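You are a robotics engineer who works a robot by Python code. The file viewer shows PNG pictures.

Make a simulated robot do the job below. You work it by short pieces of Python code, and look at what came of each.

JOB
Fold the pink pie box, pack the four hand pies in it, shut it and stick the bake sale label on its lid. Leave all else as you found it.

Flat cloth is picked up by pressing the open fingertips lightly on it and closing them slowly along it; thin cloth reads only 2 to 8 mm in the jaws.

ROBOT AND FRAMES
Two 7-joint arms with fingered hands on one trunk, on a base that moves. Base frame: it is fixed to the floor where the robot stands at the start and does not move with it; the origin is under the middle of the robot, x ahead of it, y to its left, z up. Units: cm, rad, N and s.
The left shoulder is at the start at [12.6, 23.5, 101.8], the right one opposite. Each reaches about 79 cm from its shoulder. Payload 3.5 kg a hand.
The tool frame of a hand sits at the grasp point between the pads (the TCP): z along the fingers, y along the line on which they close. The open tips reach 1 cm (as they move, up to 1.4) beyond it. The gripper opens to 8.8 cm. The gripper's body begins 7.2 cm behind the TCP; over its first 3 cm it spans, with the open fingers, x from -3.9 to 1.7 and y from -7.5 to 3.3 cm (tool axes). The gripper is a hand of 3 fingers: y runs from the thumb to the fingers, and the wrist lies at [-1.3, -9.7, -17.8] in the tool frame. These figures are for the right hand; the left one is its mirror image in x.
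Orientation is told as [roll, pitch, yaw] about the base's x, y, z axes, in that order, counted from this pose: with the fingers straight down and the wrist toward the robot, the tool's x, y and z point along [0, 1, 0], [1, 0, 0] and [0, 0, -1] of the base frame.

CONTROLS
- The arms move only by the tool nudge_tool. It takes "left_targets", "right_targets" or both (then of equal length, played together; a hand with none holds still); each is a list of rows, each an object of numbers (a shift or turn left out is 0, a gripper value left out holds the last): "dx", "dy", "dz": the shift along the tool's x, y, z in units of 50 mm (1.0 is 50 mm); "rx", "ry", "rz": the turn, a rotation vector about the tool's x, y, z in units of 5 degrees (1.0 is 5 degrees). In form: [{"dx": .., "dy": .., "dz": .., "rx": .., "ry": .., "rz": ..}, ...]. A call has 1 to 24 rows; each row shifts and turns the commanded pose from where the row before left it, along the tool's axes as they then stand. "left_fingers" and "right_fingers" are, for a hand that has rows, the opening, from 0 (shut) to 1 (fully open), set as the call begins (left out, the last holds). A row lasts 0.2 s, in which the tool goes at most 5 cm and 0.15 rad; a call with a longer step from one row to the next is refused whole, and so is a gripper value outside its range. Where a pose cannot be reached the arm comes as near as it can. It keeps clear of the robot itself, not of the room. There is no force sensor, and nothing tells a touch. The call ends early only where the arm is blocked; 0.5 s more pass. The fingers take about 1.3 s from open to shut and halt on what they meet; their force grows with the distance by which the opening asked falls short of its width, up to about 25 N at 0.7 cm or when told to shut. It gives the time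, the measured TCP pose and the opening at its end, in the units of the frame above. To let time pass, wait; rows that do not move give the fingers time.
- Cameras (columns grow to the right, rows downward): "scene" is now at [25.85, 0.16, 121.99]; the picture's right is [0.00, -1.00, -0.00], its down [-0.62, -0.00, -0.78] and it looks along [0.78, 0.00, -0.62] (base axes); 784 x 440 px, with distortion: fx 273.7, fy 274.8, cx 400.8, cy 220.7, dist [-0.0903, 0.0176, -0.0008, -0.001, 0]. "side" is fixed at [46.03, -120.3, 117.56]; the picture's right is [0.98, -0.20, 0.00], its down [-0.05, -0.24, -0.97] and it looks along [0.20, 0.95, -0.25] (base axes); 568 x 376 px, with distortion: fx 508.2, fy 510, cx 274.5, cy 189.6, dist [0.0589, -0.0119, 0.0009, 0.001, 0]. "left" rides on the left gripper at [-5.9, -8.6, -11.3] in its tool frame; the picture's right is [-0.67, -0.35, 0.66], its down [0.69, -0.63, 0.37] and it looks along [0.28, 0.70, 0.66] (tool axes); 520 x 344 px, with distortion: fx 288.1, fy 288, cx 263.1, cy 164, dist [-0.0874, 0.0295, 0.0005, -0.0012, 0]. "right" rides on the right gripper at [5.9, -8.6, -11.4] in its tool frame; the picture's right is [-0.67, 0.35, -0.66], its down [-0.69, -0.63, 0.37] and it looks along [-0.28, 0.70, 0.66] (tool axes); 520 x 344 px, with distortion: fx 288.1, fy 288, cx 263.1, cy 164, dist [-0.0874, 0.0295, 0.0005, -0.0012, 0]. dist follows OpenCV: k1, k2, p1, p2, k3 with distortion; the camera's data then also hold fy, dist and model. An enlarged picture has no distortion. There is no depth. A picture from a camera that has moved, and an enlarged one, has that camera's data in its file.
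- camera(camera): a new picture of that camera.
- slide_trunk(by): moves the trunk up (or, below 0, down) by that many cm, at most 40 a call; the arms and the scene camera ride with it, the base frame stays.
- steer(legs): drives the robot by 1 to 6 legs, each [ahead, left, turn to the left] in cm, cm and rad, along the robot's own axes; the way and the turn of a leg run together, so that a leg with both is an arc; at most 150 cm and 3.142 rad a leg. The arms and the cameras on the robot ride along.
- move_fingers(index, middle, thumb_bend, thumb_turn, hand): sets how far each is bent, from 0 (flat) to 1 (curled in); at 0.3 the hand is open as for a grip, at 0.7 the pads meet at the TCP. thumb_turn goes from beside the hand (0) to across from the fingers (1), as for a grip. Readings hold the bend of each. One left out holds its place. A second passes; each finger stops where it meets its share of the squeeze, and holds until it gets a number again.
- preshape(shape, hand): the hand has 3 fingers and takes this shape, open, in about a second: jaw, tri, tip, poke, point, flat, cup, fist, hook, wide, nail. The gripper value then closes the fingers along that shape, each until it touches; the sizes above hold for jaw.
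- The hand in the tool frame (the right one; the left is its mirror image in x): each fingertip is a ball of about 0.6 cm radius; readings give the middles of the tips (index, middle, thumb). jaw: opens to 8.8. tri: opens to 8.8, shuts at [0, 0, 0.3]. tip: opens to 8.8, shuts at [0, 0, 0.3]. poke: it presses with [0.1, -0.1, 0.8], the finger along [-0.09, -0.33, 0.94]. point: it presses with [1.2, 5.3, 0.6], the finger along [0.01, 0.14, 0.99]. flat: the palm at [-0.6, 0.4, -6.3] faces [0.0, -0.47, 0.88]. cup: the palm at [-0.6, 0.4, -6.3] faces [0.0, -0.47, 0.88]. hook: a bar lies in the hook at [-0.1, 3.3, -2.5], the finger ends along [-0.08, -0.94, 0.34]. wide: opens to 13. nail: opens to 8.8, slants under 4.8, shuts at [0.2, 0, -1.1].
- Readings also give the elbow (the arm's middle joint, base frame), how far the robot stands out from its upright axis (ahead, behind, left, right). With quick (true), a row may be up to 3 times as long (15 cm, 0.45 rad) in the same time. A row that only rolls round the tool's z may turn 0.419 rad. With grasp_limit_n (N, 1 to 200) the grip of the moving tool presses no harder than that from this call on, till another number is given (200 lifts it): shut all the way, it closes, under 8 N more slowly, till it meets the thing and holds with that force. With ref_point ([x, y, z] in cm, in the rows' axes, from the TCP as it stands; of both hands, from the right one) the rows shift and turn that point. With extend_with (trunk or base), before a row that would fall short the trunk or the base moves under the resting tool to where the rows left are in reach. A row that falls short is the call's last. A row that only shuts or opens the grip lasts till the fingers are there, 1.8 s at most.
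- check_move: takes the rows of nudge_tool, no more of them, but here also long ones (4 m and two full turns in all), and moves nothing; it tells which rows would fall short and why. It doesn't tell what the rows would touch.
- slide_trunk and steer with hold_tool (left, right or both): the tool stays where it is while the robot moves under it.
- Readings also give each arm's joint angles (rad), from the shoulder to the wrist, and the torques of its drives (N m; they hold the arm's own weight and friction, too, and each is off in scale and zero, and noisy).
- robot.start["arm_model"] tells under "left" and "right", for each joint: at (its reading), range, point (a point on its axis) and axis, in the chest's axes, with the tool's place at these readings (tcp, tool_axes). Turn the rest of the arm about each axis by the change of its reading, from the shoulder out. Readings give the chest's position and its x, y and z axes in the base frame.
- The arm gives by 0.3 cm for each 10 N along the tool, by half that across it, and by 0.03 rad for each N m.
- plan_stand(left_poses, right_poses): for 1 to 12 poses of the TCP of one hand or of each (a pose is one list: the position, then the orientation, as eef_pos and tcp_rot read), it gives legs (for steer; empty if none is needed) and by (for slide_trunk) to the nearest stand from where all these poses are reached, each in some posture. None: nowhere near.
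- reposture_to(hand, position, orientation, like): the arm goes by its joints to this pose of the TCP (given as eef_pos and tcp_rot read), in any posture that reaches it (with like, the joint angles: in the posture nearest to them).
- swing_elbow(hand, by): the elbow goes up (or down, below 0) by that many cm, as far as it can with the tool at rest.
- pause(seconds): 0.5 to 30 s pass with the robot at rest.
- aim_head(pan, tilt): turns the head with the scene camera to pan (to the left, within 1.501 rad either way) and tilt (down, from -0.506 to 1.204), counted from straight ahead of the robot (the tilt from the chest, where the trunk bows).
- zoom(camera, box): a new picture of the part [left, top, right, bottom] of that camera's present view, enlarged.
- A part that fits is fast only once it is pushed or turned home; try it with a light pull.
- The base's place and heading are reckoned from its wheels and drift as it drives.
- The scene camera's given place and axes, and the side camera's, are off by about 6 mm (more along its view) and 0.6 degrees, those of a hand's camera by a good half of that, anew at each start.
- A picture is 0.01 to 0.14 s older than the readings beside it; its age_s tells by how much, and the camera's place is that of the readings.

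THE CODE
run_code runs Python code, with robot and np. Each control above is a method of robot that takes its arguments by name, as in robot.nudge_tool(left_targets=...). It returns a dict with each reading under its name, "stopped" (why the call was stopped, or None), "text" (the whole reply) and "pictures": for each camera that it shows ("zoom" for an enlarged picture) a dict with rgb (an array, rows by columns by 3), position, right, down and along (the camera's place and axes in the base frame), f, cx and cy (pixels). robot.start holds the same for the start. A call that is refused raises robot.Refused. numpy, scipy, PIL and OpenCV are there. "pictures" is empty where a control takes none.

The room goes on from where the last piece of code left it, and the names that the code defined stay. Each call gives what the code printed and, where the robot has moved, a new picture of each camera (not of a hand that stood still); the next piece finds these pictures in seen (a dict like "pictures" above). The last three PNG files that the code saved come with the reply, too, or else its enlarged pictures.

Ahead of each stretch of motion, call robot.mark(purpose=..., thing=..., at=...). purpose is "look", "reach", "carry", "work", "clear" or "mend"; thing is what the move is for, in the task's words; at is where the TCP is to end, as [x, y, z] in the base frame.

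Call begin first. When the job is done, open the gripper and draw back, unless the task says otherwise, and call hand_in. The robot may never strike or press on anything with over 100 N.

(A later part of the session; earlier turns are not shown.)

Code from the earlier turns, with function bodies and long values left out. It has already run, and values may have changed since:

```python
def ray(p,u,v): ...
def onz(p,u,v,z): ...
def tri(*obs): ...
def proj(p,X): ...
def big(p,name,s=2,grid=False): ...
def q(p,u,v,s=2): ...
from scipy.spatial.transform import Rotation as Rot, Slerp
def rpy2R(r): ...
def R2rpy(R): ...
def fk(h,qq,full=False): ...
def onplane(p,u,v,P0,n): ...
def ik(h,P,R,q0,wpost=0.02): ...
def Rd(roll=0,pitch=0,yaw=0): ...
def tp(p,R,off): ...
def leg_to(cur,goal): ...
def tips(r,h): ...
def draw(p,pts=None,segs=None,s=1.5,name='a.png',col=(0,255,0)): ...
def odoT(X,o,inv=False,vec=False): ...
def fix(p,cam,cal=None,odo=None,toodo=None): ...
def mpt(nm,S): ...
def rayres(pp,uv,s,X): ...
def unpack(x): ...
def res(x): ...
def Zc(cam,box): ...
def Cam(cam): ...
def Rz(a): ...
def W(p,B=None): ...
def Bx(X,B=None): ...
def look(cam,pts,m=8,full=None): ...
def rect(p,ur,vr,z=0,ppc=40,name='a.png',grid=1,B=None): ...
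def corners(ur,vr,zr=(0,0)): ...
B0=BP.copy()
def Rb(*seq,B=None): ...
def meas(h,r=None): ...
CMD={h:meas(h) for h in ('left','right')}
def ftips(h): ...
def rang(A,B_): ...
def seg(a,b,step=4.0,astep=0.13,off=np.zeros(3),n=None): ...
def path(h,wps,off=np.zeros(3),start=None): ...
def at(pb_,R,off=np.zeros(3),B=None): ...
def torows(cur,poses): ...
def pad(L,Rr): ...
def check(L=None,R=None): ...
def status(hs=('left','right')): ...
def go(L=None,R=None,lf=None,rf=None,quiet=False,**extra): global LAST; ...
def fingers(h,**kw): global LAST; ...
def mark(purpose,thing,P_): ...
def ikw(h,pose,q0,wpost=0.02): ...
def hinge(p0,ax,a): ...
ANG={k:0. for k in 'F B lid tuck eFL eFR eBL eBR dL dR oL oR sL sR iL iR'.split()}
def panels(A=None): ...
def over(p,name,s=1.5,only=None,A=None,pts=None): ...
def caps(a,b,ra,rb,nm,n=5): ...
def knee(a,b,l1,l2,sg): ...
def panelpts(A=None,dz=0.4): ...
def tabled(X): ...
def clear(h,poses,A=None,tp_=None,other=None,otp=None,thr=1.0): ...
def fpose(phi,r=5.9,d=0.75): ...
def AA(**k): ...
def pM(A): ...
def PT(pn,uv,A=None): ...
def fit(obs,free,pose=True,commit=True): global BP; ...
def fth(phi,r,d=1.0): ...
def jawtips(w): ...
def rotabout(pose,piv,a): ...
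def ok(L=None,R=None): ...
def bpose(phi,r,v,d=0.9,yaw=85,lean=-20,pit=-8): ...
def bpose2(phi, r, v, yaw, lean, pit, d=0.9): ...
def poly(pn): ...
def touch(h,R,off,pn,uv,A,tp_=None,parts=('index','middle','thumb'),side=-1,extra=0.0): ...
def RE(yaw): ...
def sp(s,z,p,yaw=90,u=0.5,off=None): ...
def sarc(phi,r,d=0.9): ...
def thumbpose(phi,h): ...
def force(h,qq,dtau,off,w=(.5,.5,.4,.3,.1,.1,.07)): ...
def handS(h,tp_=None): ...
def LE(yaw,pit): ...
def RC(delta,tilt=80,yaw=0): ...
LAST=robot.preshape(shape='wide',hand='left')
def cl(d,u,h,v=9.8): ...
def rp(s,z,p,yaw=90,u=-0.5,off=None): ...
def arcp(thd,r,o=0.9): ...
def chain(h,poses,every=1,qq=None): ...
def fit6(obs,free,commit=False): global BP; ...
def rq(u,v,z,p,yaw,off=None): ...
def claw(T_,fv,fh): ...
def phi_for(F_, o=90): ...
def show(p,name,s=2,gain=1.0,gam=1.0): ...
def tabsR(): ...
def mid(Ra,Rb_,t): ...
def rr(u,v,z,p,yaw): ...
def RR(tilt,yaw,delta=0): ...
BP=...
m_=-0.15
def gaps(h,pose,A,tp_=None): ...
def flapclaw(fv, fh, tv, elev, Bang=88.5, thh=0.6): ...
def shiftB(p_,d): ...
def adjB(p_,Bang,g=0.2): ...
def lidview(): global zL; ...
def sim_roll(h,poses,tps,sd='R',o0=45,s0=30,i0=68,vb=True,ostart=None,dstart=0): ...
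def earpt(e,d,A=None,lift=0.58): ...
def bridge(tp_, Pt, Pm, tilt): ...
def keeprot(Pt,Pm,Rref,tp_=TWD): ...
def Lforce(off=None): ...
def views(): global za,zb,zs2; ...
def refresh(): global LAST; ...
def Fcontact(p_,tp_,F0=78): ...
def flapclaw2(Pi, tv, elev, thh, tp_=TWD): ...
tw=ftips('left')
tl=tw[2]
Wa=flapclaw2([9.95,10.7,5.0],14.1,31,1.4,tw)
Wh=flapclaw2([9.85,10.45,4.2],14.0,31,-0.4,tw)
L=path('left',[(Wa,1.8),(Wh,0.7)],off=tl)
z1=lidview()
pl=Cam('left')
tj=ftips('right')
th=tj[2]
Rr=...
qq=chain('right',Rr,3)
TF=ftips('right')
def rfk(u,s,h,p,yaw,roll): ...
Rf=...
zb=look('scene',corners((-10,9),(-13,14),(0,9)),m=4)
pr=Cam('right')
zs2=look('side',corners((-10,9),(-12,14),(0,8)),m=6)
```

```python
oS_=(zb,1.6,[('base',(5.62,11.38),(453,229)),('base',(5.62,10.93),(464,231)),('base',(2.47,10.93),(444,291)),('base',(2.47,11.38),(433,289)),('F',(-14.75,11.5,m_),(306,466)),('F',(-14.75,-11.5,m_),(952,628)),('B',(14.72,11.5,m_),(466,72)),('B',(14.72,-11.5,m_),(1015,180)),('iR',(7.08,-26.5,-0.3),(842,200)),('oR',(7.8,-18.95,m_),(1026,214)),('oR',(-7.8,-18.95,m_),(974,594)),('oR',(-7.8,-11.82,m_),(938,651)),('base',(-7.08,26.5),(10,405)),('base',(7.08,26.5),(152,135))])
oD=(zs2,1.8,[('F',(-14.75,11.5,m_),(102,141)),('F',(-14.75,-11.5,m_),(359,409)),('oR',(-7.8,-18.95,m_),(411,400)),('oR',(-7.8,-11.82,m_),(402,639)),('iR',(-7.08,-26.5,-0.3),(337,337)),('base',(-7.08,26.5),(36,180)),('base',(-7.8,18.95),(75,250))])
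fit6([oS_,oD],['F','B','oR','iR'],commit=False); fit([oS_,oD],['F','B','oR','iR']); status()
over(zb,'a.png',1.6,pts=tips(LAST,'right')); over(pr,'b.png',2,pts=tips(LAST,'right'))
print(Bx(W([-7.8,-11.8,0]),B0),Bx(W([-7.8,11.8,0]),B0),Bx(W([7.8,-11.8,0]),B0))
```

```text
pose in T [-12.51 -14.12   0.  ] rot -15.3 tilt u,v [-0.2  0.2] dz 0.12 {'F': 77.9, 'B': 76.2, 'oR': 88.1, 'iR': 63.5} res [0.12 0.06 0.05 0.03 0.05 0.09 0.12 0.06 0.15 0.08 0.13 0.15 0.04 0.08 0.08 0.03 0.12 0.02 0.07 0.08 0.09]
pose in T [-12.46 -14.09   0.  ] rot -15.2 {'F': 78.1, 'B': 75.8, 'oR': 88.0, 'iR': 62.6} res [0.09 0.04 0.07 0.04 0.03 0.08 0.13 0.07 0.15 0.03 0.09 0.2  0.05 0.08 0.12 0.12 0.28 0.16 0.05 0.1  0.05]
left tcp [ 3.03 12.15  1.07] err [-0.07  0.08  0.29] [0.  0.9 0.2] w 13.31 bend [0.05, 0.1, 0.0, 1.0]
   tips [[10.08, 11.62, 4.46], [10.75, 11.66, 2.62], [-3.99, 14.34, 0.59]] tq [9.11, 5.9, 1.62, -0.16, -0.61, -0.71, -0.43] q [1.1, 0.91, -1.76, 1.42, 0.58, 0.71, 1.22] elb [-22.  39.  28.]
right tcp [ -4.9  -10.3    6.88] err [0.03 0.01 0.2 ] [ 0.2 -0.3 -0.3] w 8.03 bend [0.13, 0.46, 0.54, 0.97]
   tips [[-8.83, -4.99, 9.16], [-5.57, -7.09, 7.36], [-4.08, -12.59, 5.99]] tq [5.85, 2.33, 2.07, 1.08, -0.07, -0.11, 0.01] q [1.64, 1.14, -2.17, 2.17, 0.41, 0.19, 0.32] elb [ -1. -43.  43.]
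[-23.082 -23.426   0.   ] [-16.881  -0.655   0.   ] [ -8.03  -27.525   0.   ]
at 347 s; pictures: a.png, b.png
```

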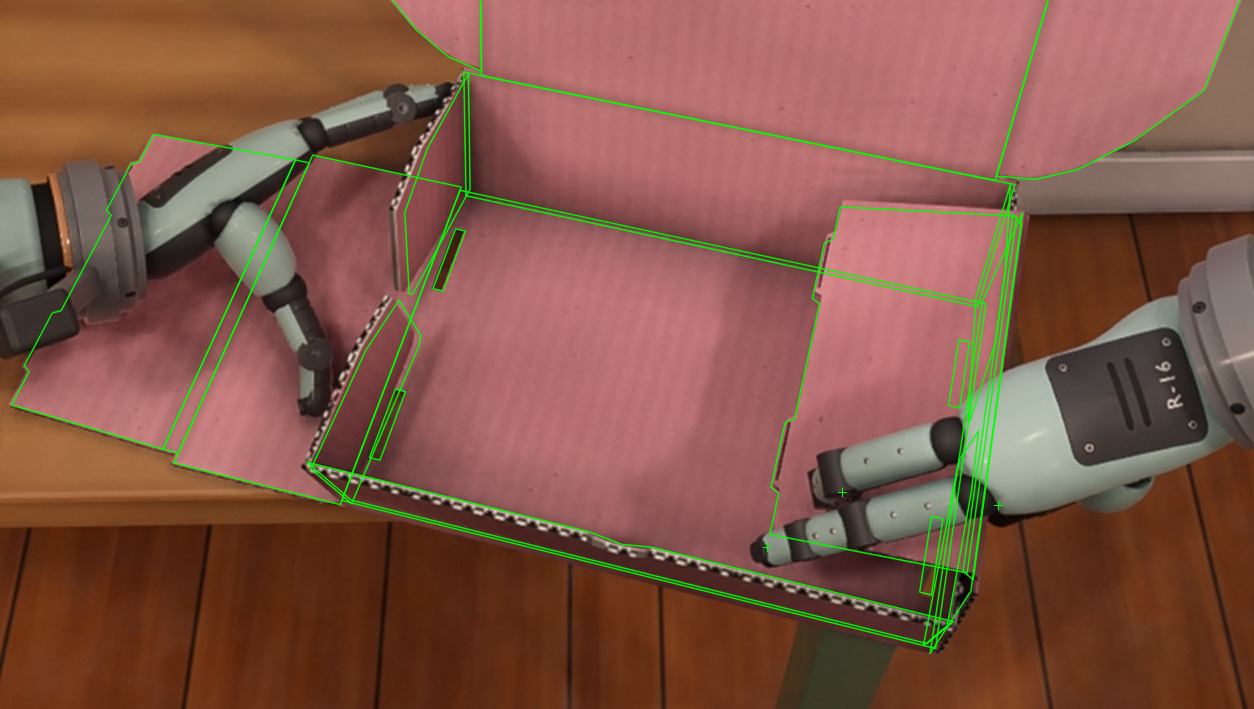

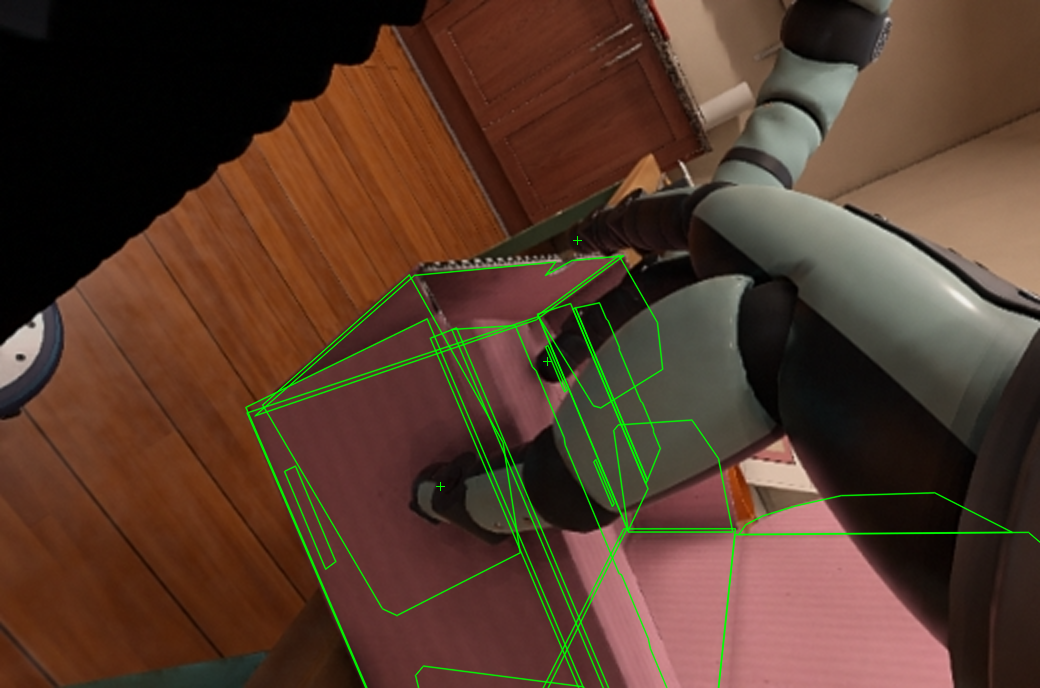

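```python
TF=ftips('right'); Pth=tips(LAST,'left')[2]
cR=CMD['right']; thW=cR[0]+cR[1]@TF[2]; print(Bx(thW))
pR=rotabout(cR,thW,np.radians(9)); pR=shiftB(pR,[0.08,0,0]); print(Bx(pR[0]+TF@pR[1].T).round(2).tolist())
pL=rotabout(CMD['left'],Pth,np.radians(-4.6)); print(Bx(pL[0]+ftips('left')@pL[1].T).round(2).tolist())
mark('work','pie box: hold the back wall upright',pL[0])
go(L=seg(CMD['left'],pL,n=3),R=seg(cR,pR,n=3,off=TF[2]),quiet=True)
fingers('left',index=0.115); status()
print(Lforce(tl))
z1=lidview(); show(z1,'b.png',1.2)
pl=Cam('left'); over(pl,'c.png',2,pts=tips(LAST,'left'))
zb=look('scene',corners((-10,9),(-13,14),(0,9)),m=4); over(zb,'a.png',1.6,pts=tips(LAST,'right'))
```

```text
[ -4.101 -12.591   5.791]
[[-9.93, -5.85, 8.96], [-6.38, -7.4, 7.15], [-4.02, -12.59, 5.79]]
[[9.83, 10.4, 4.28], [10.53, 10.38, 2.44], [-3.9, 14.28, 0.2]]
left [0.17, 0.1, 0.0, 1.0] [[-1.02, 6.37, -0.39], [0.88, 7.81, -0.62], [-0.8, -7.2, -1.34]] None
left tcp [ 3.08 11.64  1.03] err [0.17 0.13 0.25] [-0.1  0.7  0.9] w 12.06 bend [0.17, 0.1, 0.0, 1.0]
   tips [[8.72, 9.92, 3.67], [10.74, 10.63, 2.6], [-3.81, 14.21, 0.56]] tq [8.88, 3.85, 1.16, 0.69, -1.18, -0.58, -0.58] q [1.14, 0.88, -1.82, 1.37, 0.5, 0.78, 1.26] elb [-21.  38.  29.]
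right tcp [ -5.19 -10.58   6.63] err [ 0.02 -0.12 -0.05] [-0.1 -0.1  0.1] w 8.07 bend [0.13, 0.45, 0.56, 0.96]
   tips [[-9.92, -5.97, 8.9], [-6.23, -7.33, 7.27], [-4.15, -12.75, 5.52]] tq [7.51, 1.93, 3.94, 0.09, 0.2, 0.15, -0.07] q [1.75, 1.05, -2.29, 2.1, 0.29, 0.37, 0.3] elb [  0. -40.  44.]
(array([4.315, 1.652, 9.021]), array([ 1.58, -0.14,  0.16,  0.14, -0.29,  0.15, -0.17]))
at 350 s; pictures: scene, right, left, side, b.png, c.png, a.png
```

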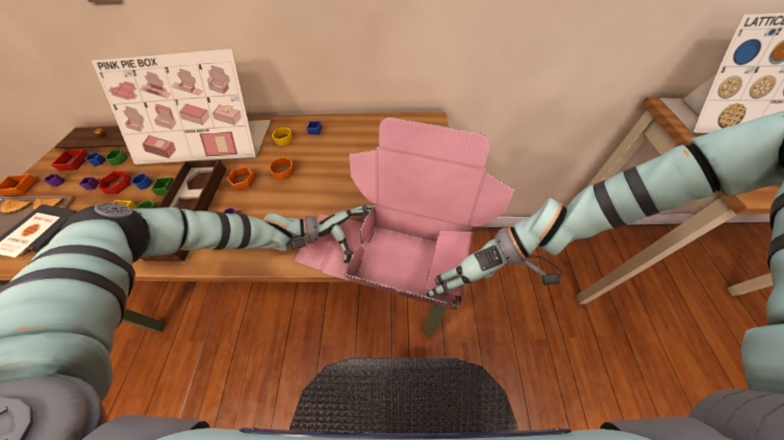

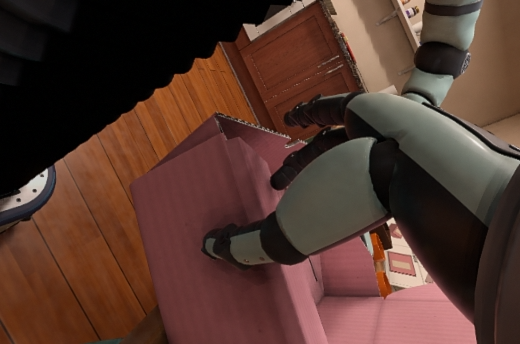

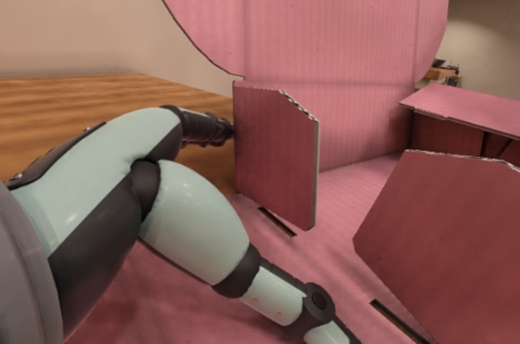

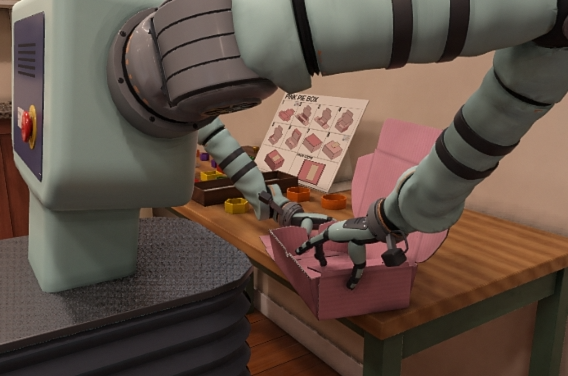

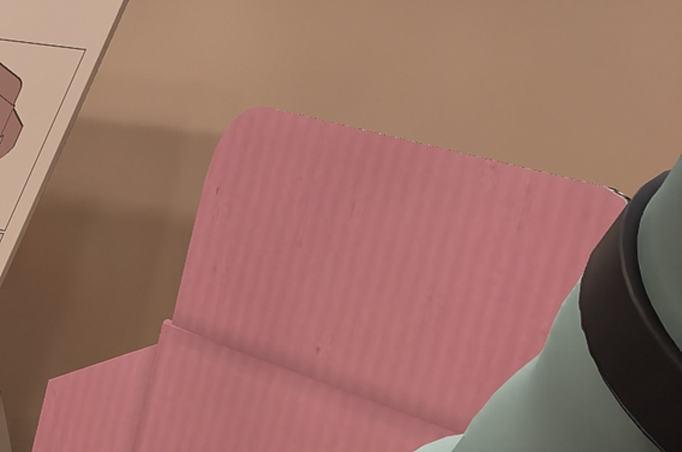

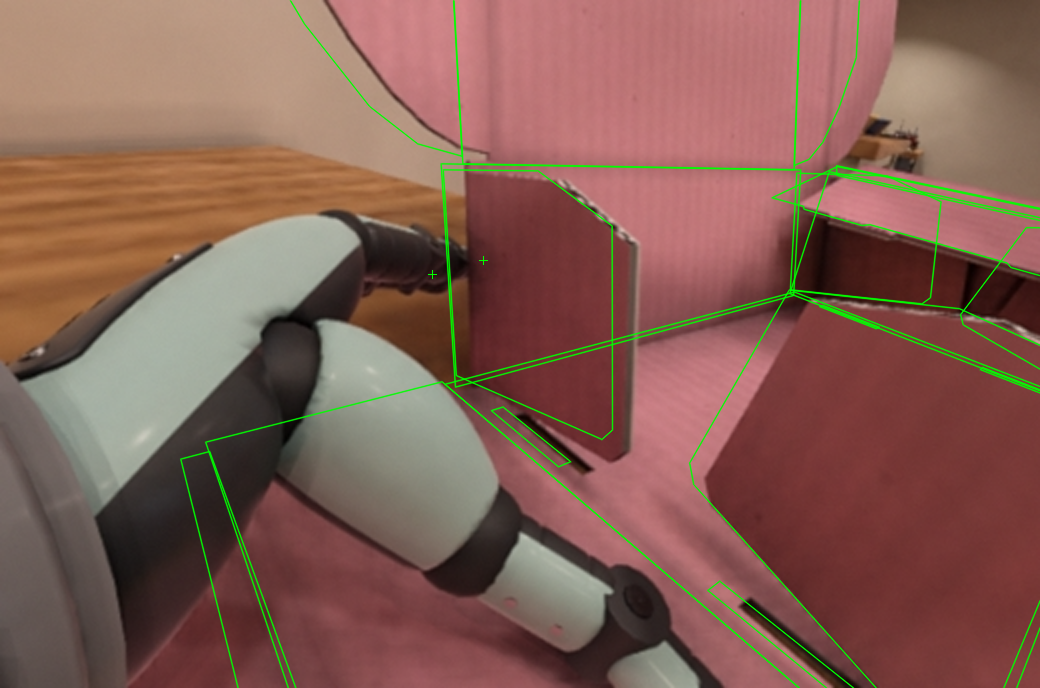

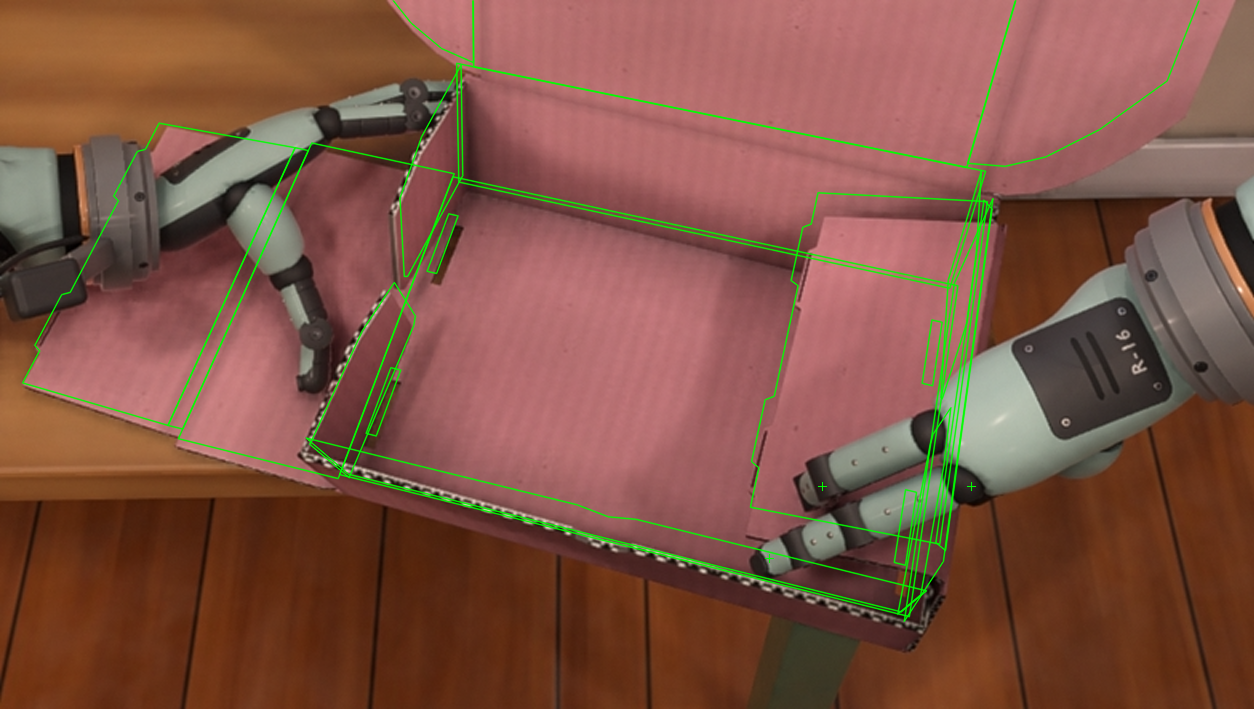

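```python
za=look('left',corners((-2,9),(-13,-9),(0,8)),m=6); show(za,'a.png',2,1.5,0.7)
zc=look('scene',corners((3,11),(-13,-8),(3,8)),m=6); show(zc,'b.png',1.4,1.3,0.9)
zs2=look('side',corners((-10,11),(-13,-10),(0,8)),m=6); show(zs2,'c.png',2,1.4,0.8)
```

```text
at 350 s; pictures: a.png, b.png, c.png
```

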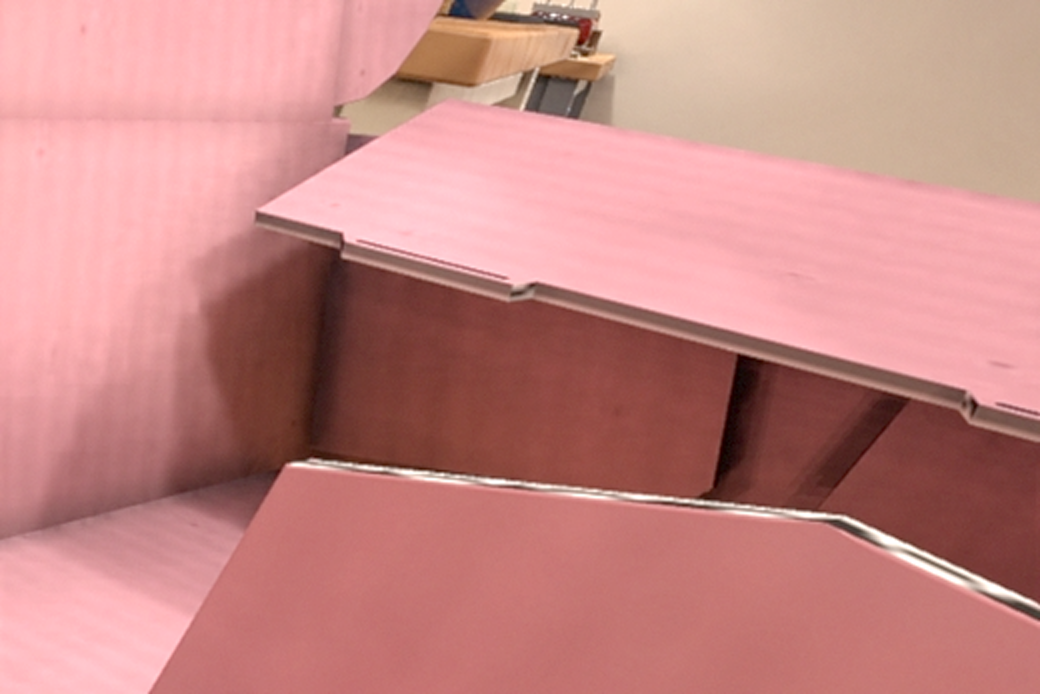

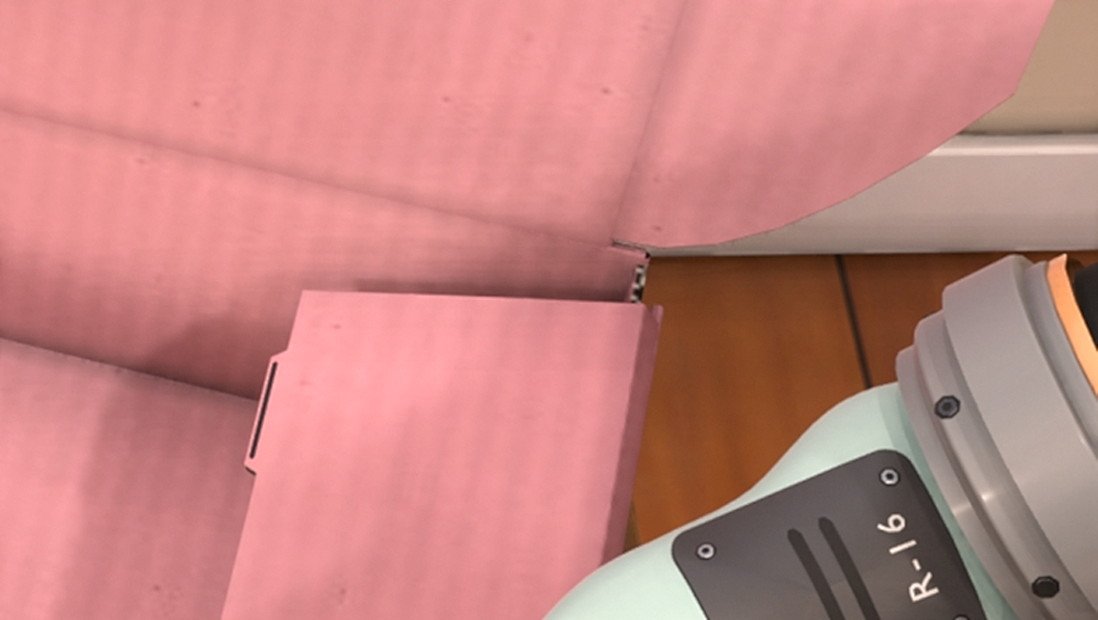

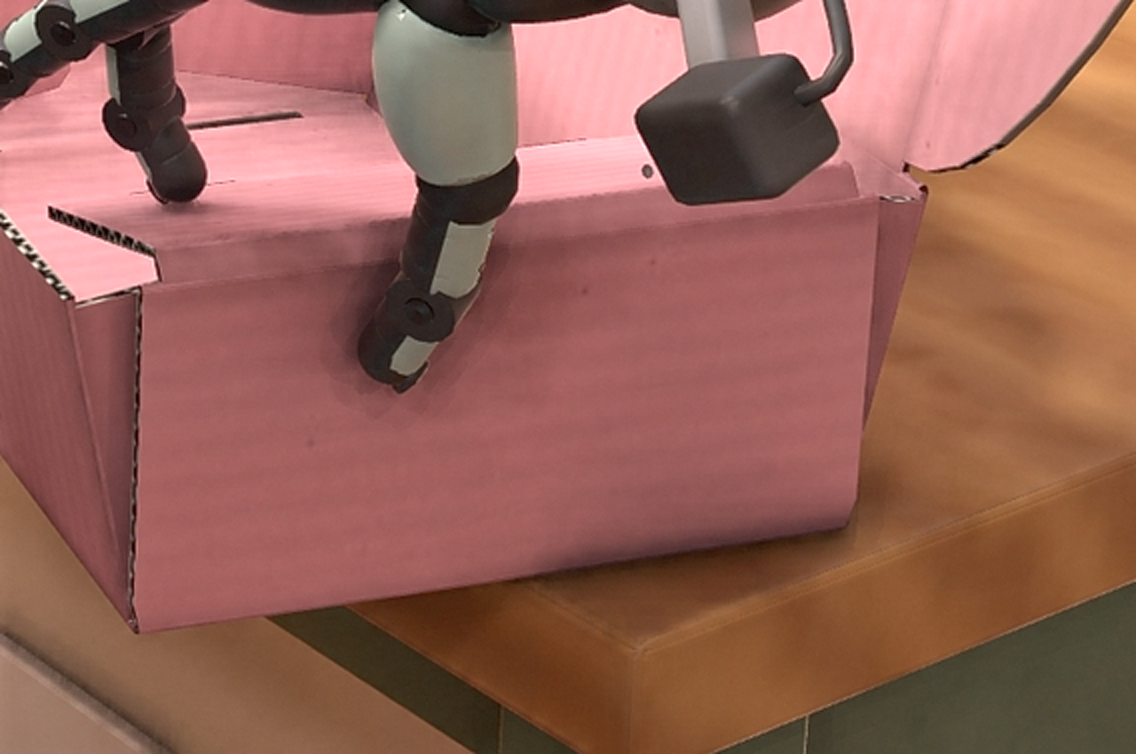

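```python
zb=look('scene',corners((-10,9),(-13,14),(0,9)),m=4); show(zb,'a.png',1.6)
zd=look('scene',corners((-9,11),(8,32),(0,5)),m=4); show(zd,'b.png',1.5)
ze=look('side',corners((-8,10),(12,34),(0,8)),m=4); show(ze,'c.png',2,1.3,0.85)
print(gaps('left',meas('left'),ANG))
```

```text
{'index/B': -0.45, 'index/eBL': -0.43, 'thumb/oL': -0.14, 'flange/iL': 0.79, 'middle/eBL': 1.06, 'middle/B': 1.12, 'thumb/table': 0.16, 'flange/table': 1.08, 'wrist/table': 1.97, 'palm/table': 2.31, 'middle/table': 2.33}
at 350 s; pictures: a.png, b.png, c.png
```

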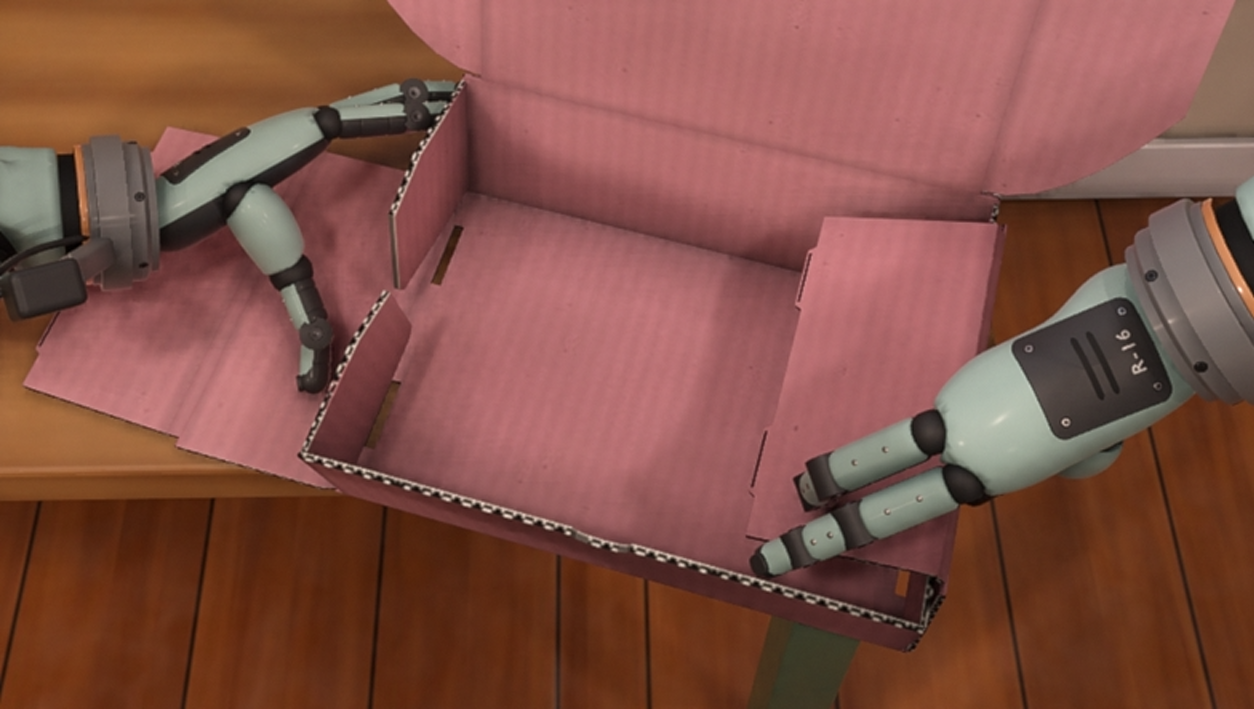

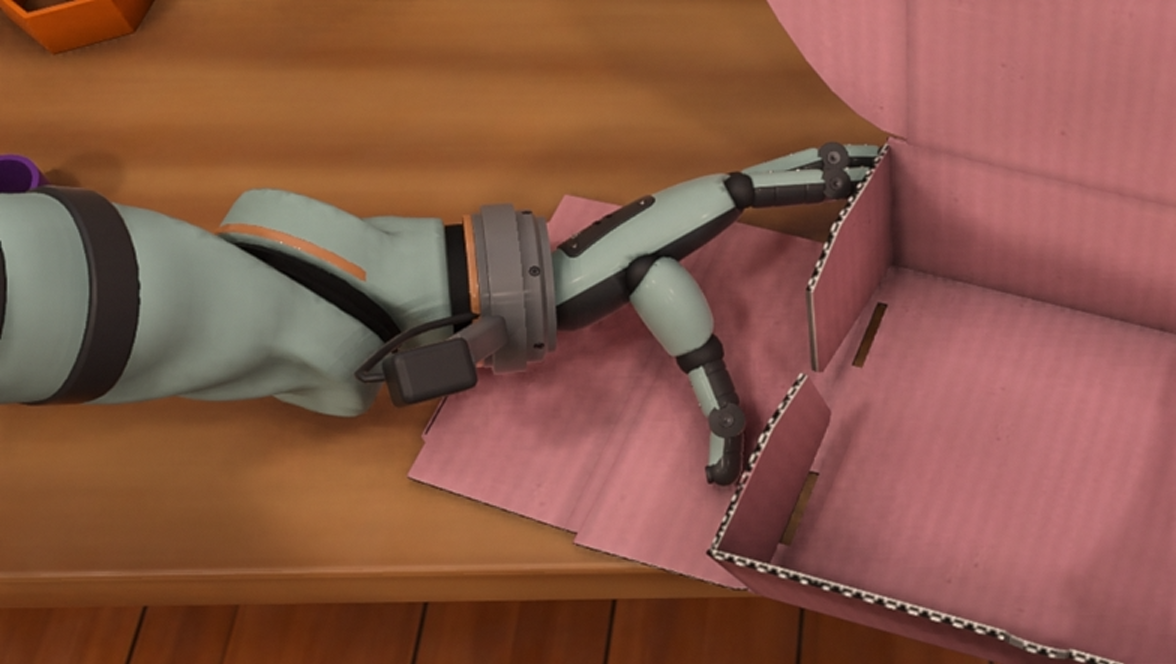

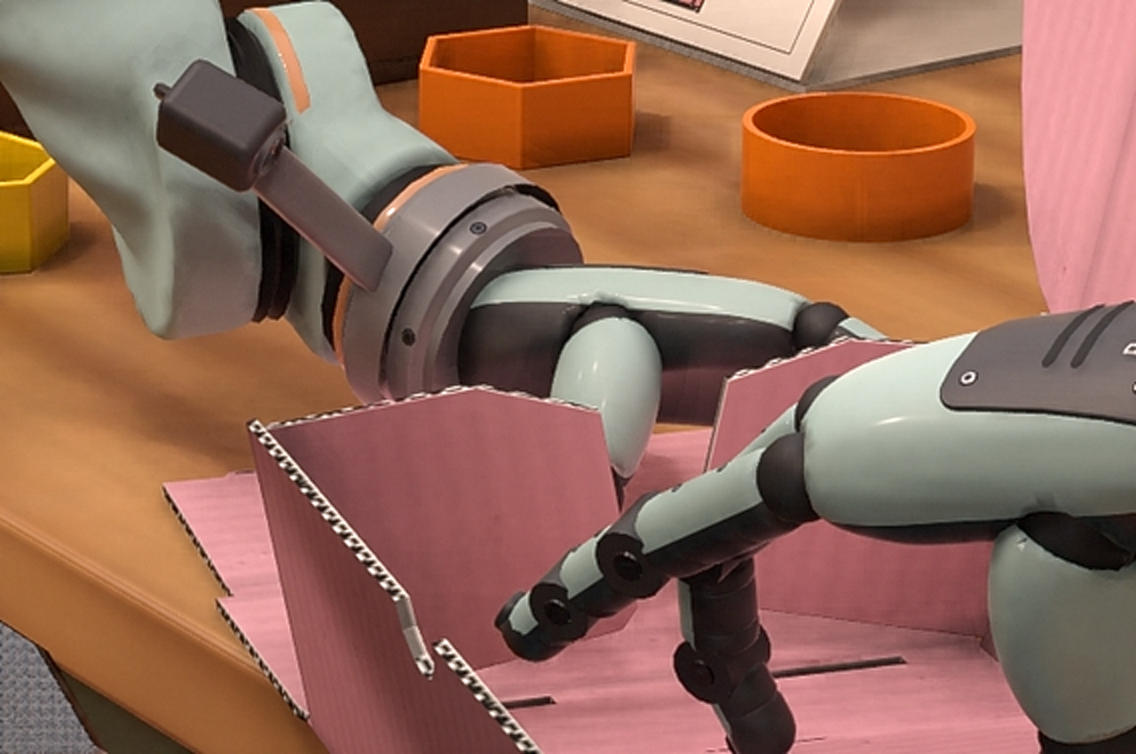

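```python
oS_=(zb,1.6,[('base',(5.62,11.38),(454,225)),('base',(5.62,10.93),(464,227)),('base',(2.47,10.93),(441,285)),('base',(2.47,11.38),(430,283)),('F',(-14.75,11.5,m_),(303,455)),('F',(-14.75,-11.5,m_),(921,630)),('B',(14.72,11.5,m_),(466,76)),('B',(14.72,-11.5,m_),(998,198)),('iR',(7.08,-26.5,-0.3),(824,217)),('iR',(-7.08,-26.5,-0.3),(747,536)),('oR',(7.8,-18.95,m_),(1005,226)),('oR',(-7.8,-18.95,m_),(941,597)),('oR',(-7.8,-11.82,m_),(907,651)),('base',(-7.08,26.5),(23,384)),('base',(7.08,26.5),(167,126)),('base',(-7.8,18.95),(176,445)),('base',(-5.62,-10.93),(895,594)),('base',(-5.62,-11.38),(905,597)),('eBL',(12.97,18.7,m_),(393,212)),('eFL',(-12.97,18.7,m_),(386,292))])
oD=(zs2,2,[('F',(-14.75,-11.5,m_),(71,300)),('oR',(-7.8,-18.95,m_),(140,287)),('oR',(-7.8,-11.82,m_),(134,629)),('iR',(-7.08,-26.5,-0.3),(48,205)),('oR',(7.8,-18.95,-0.3),(880,203)),('B',(14.72,-11.5,m_),(925,190)),('oR',(7.8,-11.82,-0.2),(850,520))])
oD2=(ze,2,[('F',(-14.75,11.5,m_),(252,424)),('base',(-7.08,26.5),(163,484)),('base',(-7.8,18.95),(215,599)),('eFL',(-14.25,16.2,m_),(472,388)),('eBL',(12.97,18.7,m_),(724,379))])
fit6([oS_,oD,oD2],['F','B','oR','iR','eFL','eBL'],commit=False); fit([oS_,oD,oD2],['F','B','oR','iR','eFL','eBL']); status()
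print(Bx(W([-7.8,-11.8,0]),B0),Bx(W([-7.8,11.8,0]),B0),Bx(W([7.8,-11.8,0]),B0)); print(ftips('left'),ftips('right'))
```

```text
pose in T [-13.45 -14.19   0.  ] rot -17.0 tilt u,v [-0.1 -0. ] dz 0.16 {'F': 78.5, 'B': 77.7, 'oR': 89.0, 'iR': 65.5, 'eFL': 94.0, 'eBL': 85.6} res [0.05 0.01 0.01 0.06 0.11 0.1  0.06 0.03 0.04 0.08 0.03 0.07 0.1  0.03 0.04 0.03 0.07 0.07 0.07 0.04 0.06 0.1  0.11 0.07 0.04 0.04 0.07 0.06 0.07 0.01 0.06
 0.1 ]
pose in T [-13.39 -14.15   0.  ] rot -17.0 {'F': 78.4, 'B': 77.4, 'oR': 88.8, 'iR': 64.9, 'eFL': 93.8, 'eBL': 85.3} res [0.02 0.03 0.03 0.04 0.1  0.06 0.06 0.1  0.07 0.13 0.06 0.05 0.12 0.03 0.05 0.02 0.12 0.09 0.08 0.02 0.09 0.24 0.18 0.09 0.12 0.16 0.2  0.08 0.14 0.11 0.06
 0.13]
left tcp [ 3.6  12.05  1.03] err [0.17 0.14 0.25] [-0.1  0.7  0.9] w 12.06 bend [0.17, 0.1, 0.0, 1.0]
   tips [[9.29, 10.51, 3.67], [11.29, 11.27, 2.6], [-3.36, 14.41, 0.56]] tq [8.88, 3.85, 1.16, 0.69, -1.18, -0.58, -0.58] q [1.14, 0.88, -1.82, 1.37, 0.5, 0.78, 1.26] elb [-22.  38.  29.]
right tcp [ -4.   -10.4    6.63] err [ 0.02 -0.11 -0.05] [-0.1 -0.1  0.1] w 8.07 bend [0.13, 0.45, 0.56, 0.96]
   tips [[-8.86, -5.94, 8.9], [-5.14, -7.19, 7.27], [-2.89, -12.54, 5.52]] tq [7.51, 1.93, 3.94, 0.09, 0.2, 0.15, -0.07] q [1.75, 1.05, -2.29, 2.1, 0.29, 0.37, 0.3] elb [  2. -40.  44.]
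[-24.287 -23.163   0.   ] [-17.406  -0.588   0.   ] [ -9.365 -27.711   0.   ]
[[-1.02  6.37 -0.39]
 [ 0.88  7.81 -0.62]
 [-0.8  -7.2  -1.34]] [[ 0.8   6.89 -0.82]
 [-1.09  3.28  0.38]
 [ 0.59 -2.55  0.4 ]]
at 350 s; pictures: none, as the robot has not moved
```

```python
def rotax(pose,piv,ax,deg):
    Q=Rot.from_rotvec(np.radians(deg)*(Rz(BP[3])@(np.array(ax,float)/np.linalg.norm(ax)))).as_matrix(); return (piv+Q@(pose[0]-piv),Q@pose[1])
def tipsB(h,p_,tp_=None): return Bx(p_[0]+(ftips(h) if tp_ is None else tp_)@p_[1].T)
TF=ftips('right'); thR=tips(LAST,'right')[2]; Pth=tips(LAST,'left')[2]
pR1=rotax(CMD['right'],thR,[1,0,0],9); print(tipsB('right',pR1).round(2).tolist())
pR2=shiftB(rotax(pR1,thR,[0,0,1],10),[0.1,0,0.3]); print(tipsB('right',pR2).round(2).tolist())
pL=rotax(CMD['left'],Pth,[-0.29,-0.96,0],4.6); print(tipsB('left',CMD['left']).round(2).tolist(),tipsB('left',pL).round(2).tolist(),gaps('left',pL,AA(B=86)))
R=seg(CMD['right'],pR1,n=2,off=TF[2])+seg(pR1,pR2,n=3,off=TF[2]); L=[CMD['left']]*3+seg(CMD['left'],pL,n=4)
ok(L=L,R=R); chain('right',R)
```

```text
[[-8.87, -6.44, 9.97], [-5.16, -7.42, 8.16], [-2.92, -12.43, 5.58]]
[[-9.74, -7.57, 10.27], [-5.91, -7.89, 8.46], [-2.84, -12.44, 5.88]]
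[[9.06, 10.28, 3.5], [11.08, 11.02, 2.44], [-3.49, 14.39, 0.23]] [[8.8, 10.36, 4.54], [10.89, 11.07, 3.63], [-3.46, 14.38, 0.22]] {'thumb/oL': -0.41, 'index/eBL': 0.01, 'index/B': 0.43, 'flange/iL': 0.54, 'wrist/iL': 1.35, 'index/dL': 1.58, 'thumb/table': -0.18, 'flange/table': 0.83, 'wrist/table': 1.24, 'palm/table': 2.22}
check n=7: every row is in reach
0 [ 1.68  1.09 -2.23  2.08  0.27  0.43  0.23] 0.0 0.0
1 [ 1.6   1.14 -2.18  2.07  0.26  0.49  0.15] 0.0 0.0
2 [ 1.64  1.11 -2.21  2.04  0.2   0.55  0.15] 0.0 0.0
3 [ 1.67  1.08 -2.24  2.02  0.15  0.61  0.15] 0.0 0.0
4 [ 1.69  1.06 -2.26  1.99  0.11  0.68  0.15] 0.0 0.0
at 350 s; pictures: scene, side
```

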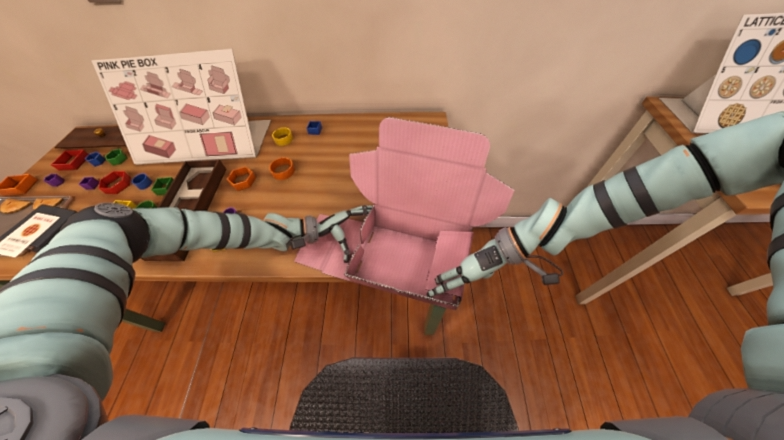

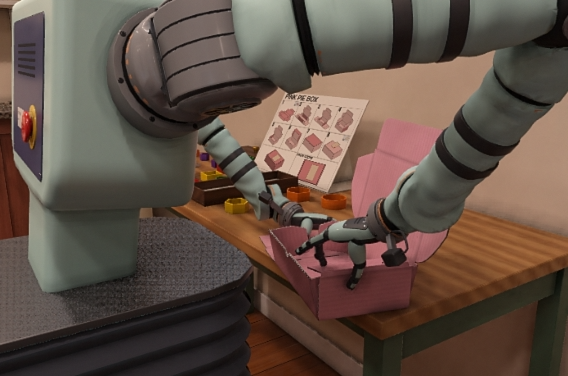

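```python
pL=rotax(CMD['left'],Pth,[0.1,-1,0],4.6); print(tipsB('left',pL).round(2).tolist(),gaps('left',pL,AA(B=86)))
L=[CMD['left']]*5+seg(CMD['left'],pL,n=4)
mark('work','pie box: raise the back wall',pL[0])
go(L=L,R=R); print(Lforce(tl),ftips('left'),ftips('right'))
def v3():
    global zb,zs2,pl
    zb=look('scene',corners((-10,9),(-13,14),(0,9)),m=4); over(zb,'a.png',1.6,pts=tips(LAST,'right'))
    pl=Cam('left'); over(pl,'b.png',2,pts=tips(LAST,'left'))
    zs2=look('side',corners((-10,11),(-13,-10),(0,8)),m=6); over(zs2,'c.png',2,only=['F','B','iR','oR'],pts=tips(LAST,'right'))
v3()
```

```text
[[8.79, 10.25, 4.45], [10.89, 11.0, 3.56], [-3.46, 14.39, 0.22]] {'thumb/oL': -0.42, 'index/eBL': -0.08, 'index/B': 0.33, 'flange/iL': 0.84, 'index/dL': 1.48, 'thumb/table': -0.18, 'flange/table': 1.14, 'wrist/table': 1.72, 'palm/table': 2.47}
t 352.5
left tcp [ 3.27 11.91  1.62] err [-0.12 -0.    0.31] [0.4 1.1 0.2] w 12.7 bend [0.12, 0.1, 0.0, 1.0]
   tips [[9.34, 10.69, 5.04], [10.81, 11.01, 3.72], [-3.62, 14.37, 0.69]] tq [9.64, 5.21, 2.98, 0.26, -0.58, -0.46, -0.62] q [1.12, 0.9, -1.78, 1.4, 0.49, 0.78, 1.19] elb [-22.  38.  28.]
right tcp [ -4.24 -10.82   7.21] err [ 0.01 -0.09 -0.11] [0.2 0.  0.1] w 8.07 bend [0.13, 0.46, 0.57, 0.96]
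   tips [[-9.73, -7.68, 10.18], [-6.04, -8.01, 8.26], [-2.82, -12.52, 5.77]] tq [8.09, 2.49, 4.37, 0.21, 0.3, 0.39, -0.13] q [1.68, 1.07, -2.26, 2.01, 0.09, 0.66, 0.15] elb [  2. -41.  43.]
(array([0.445, 2.328, 7.703]), array([ 0.47,  0.72,  0.5 ,  0.62, -0.14,  0.13, -0.24])) [[-0.88  6.95 -1.  ]
 [ 0.88  7.81 -0.62]
 [-0.8  -7.2  -1.34]] [[ 0.8   6.89 -0.82]
 [-0.95  3.33  0.47]
 [ 0.59 -2.55  0.4 ]]
at 353 s; pictures: scene, right, left, side, a.png, b.png, c.png
```

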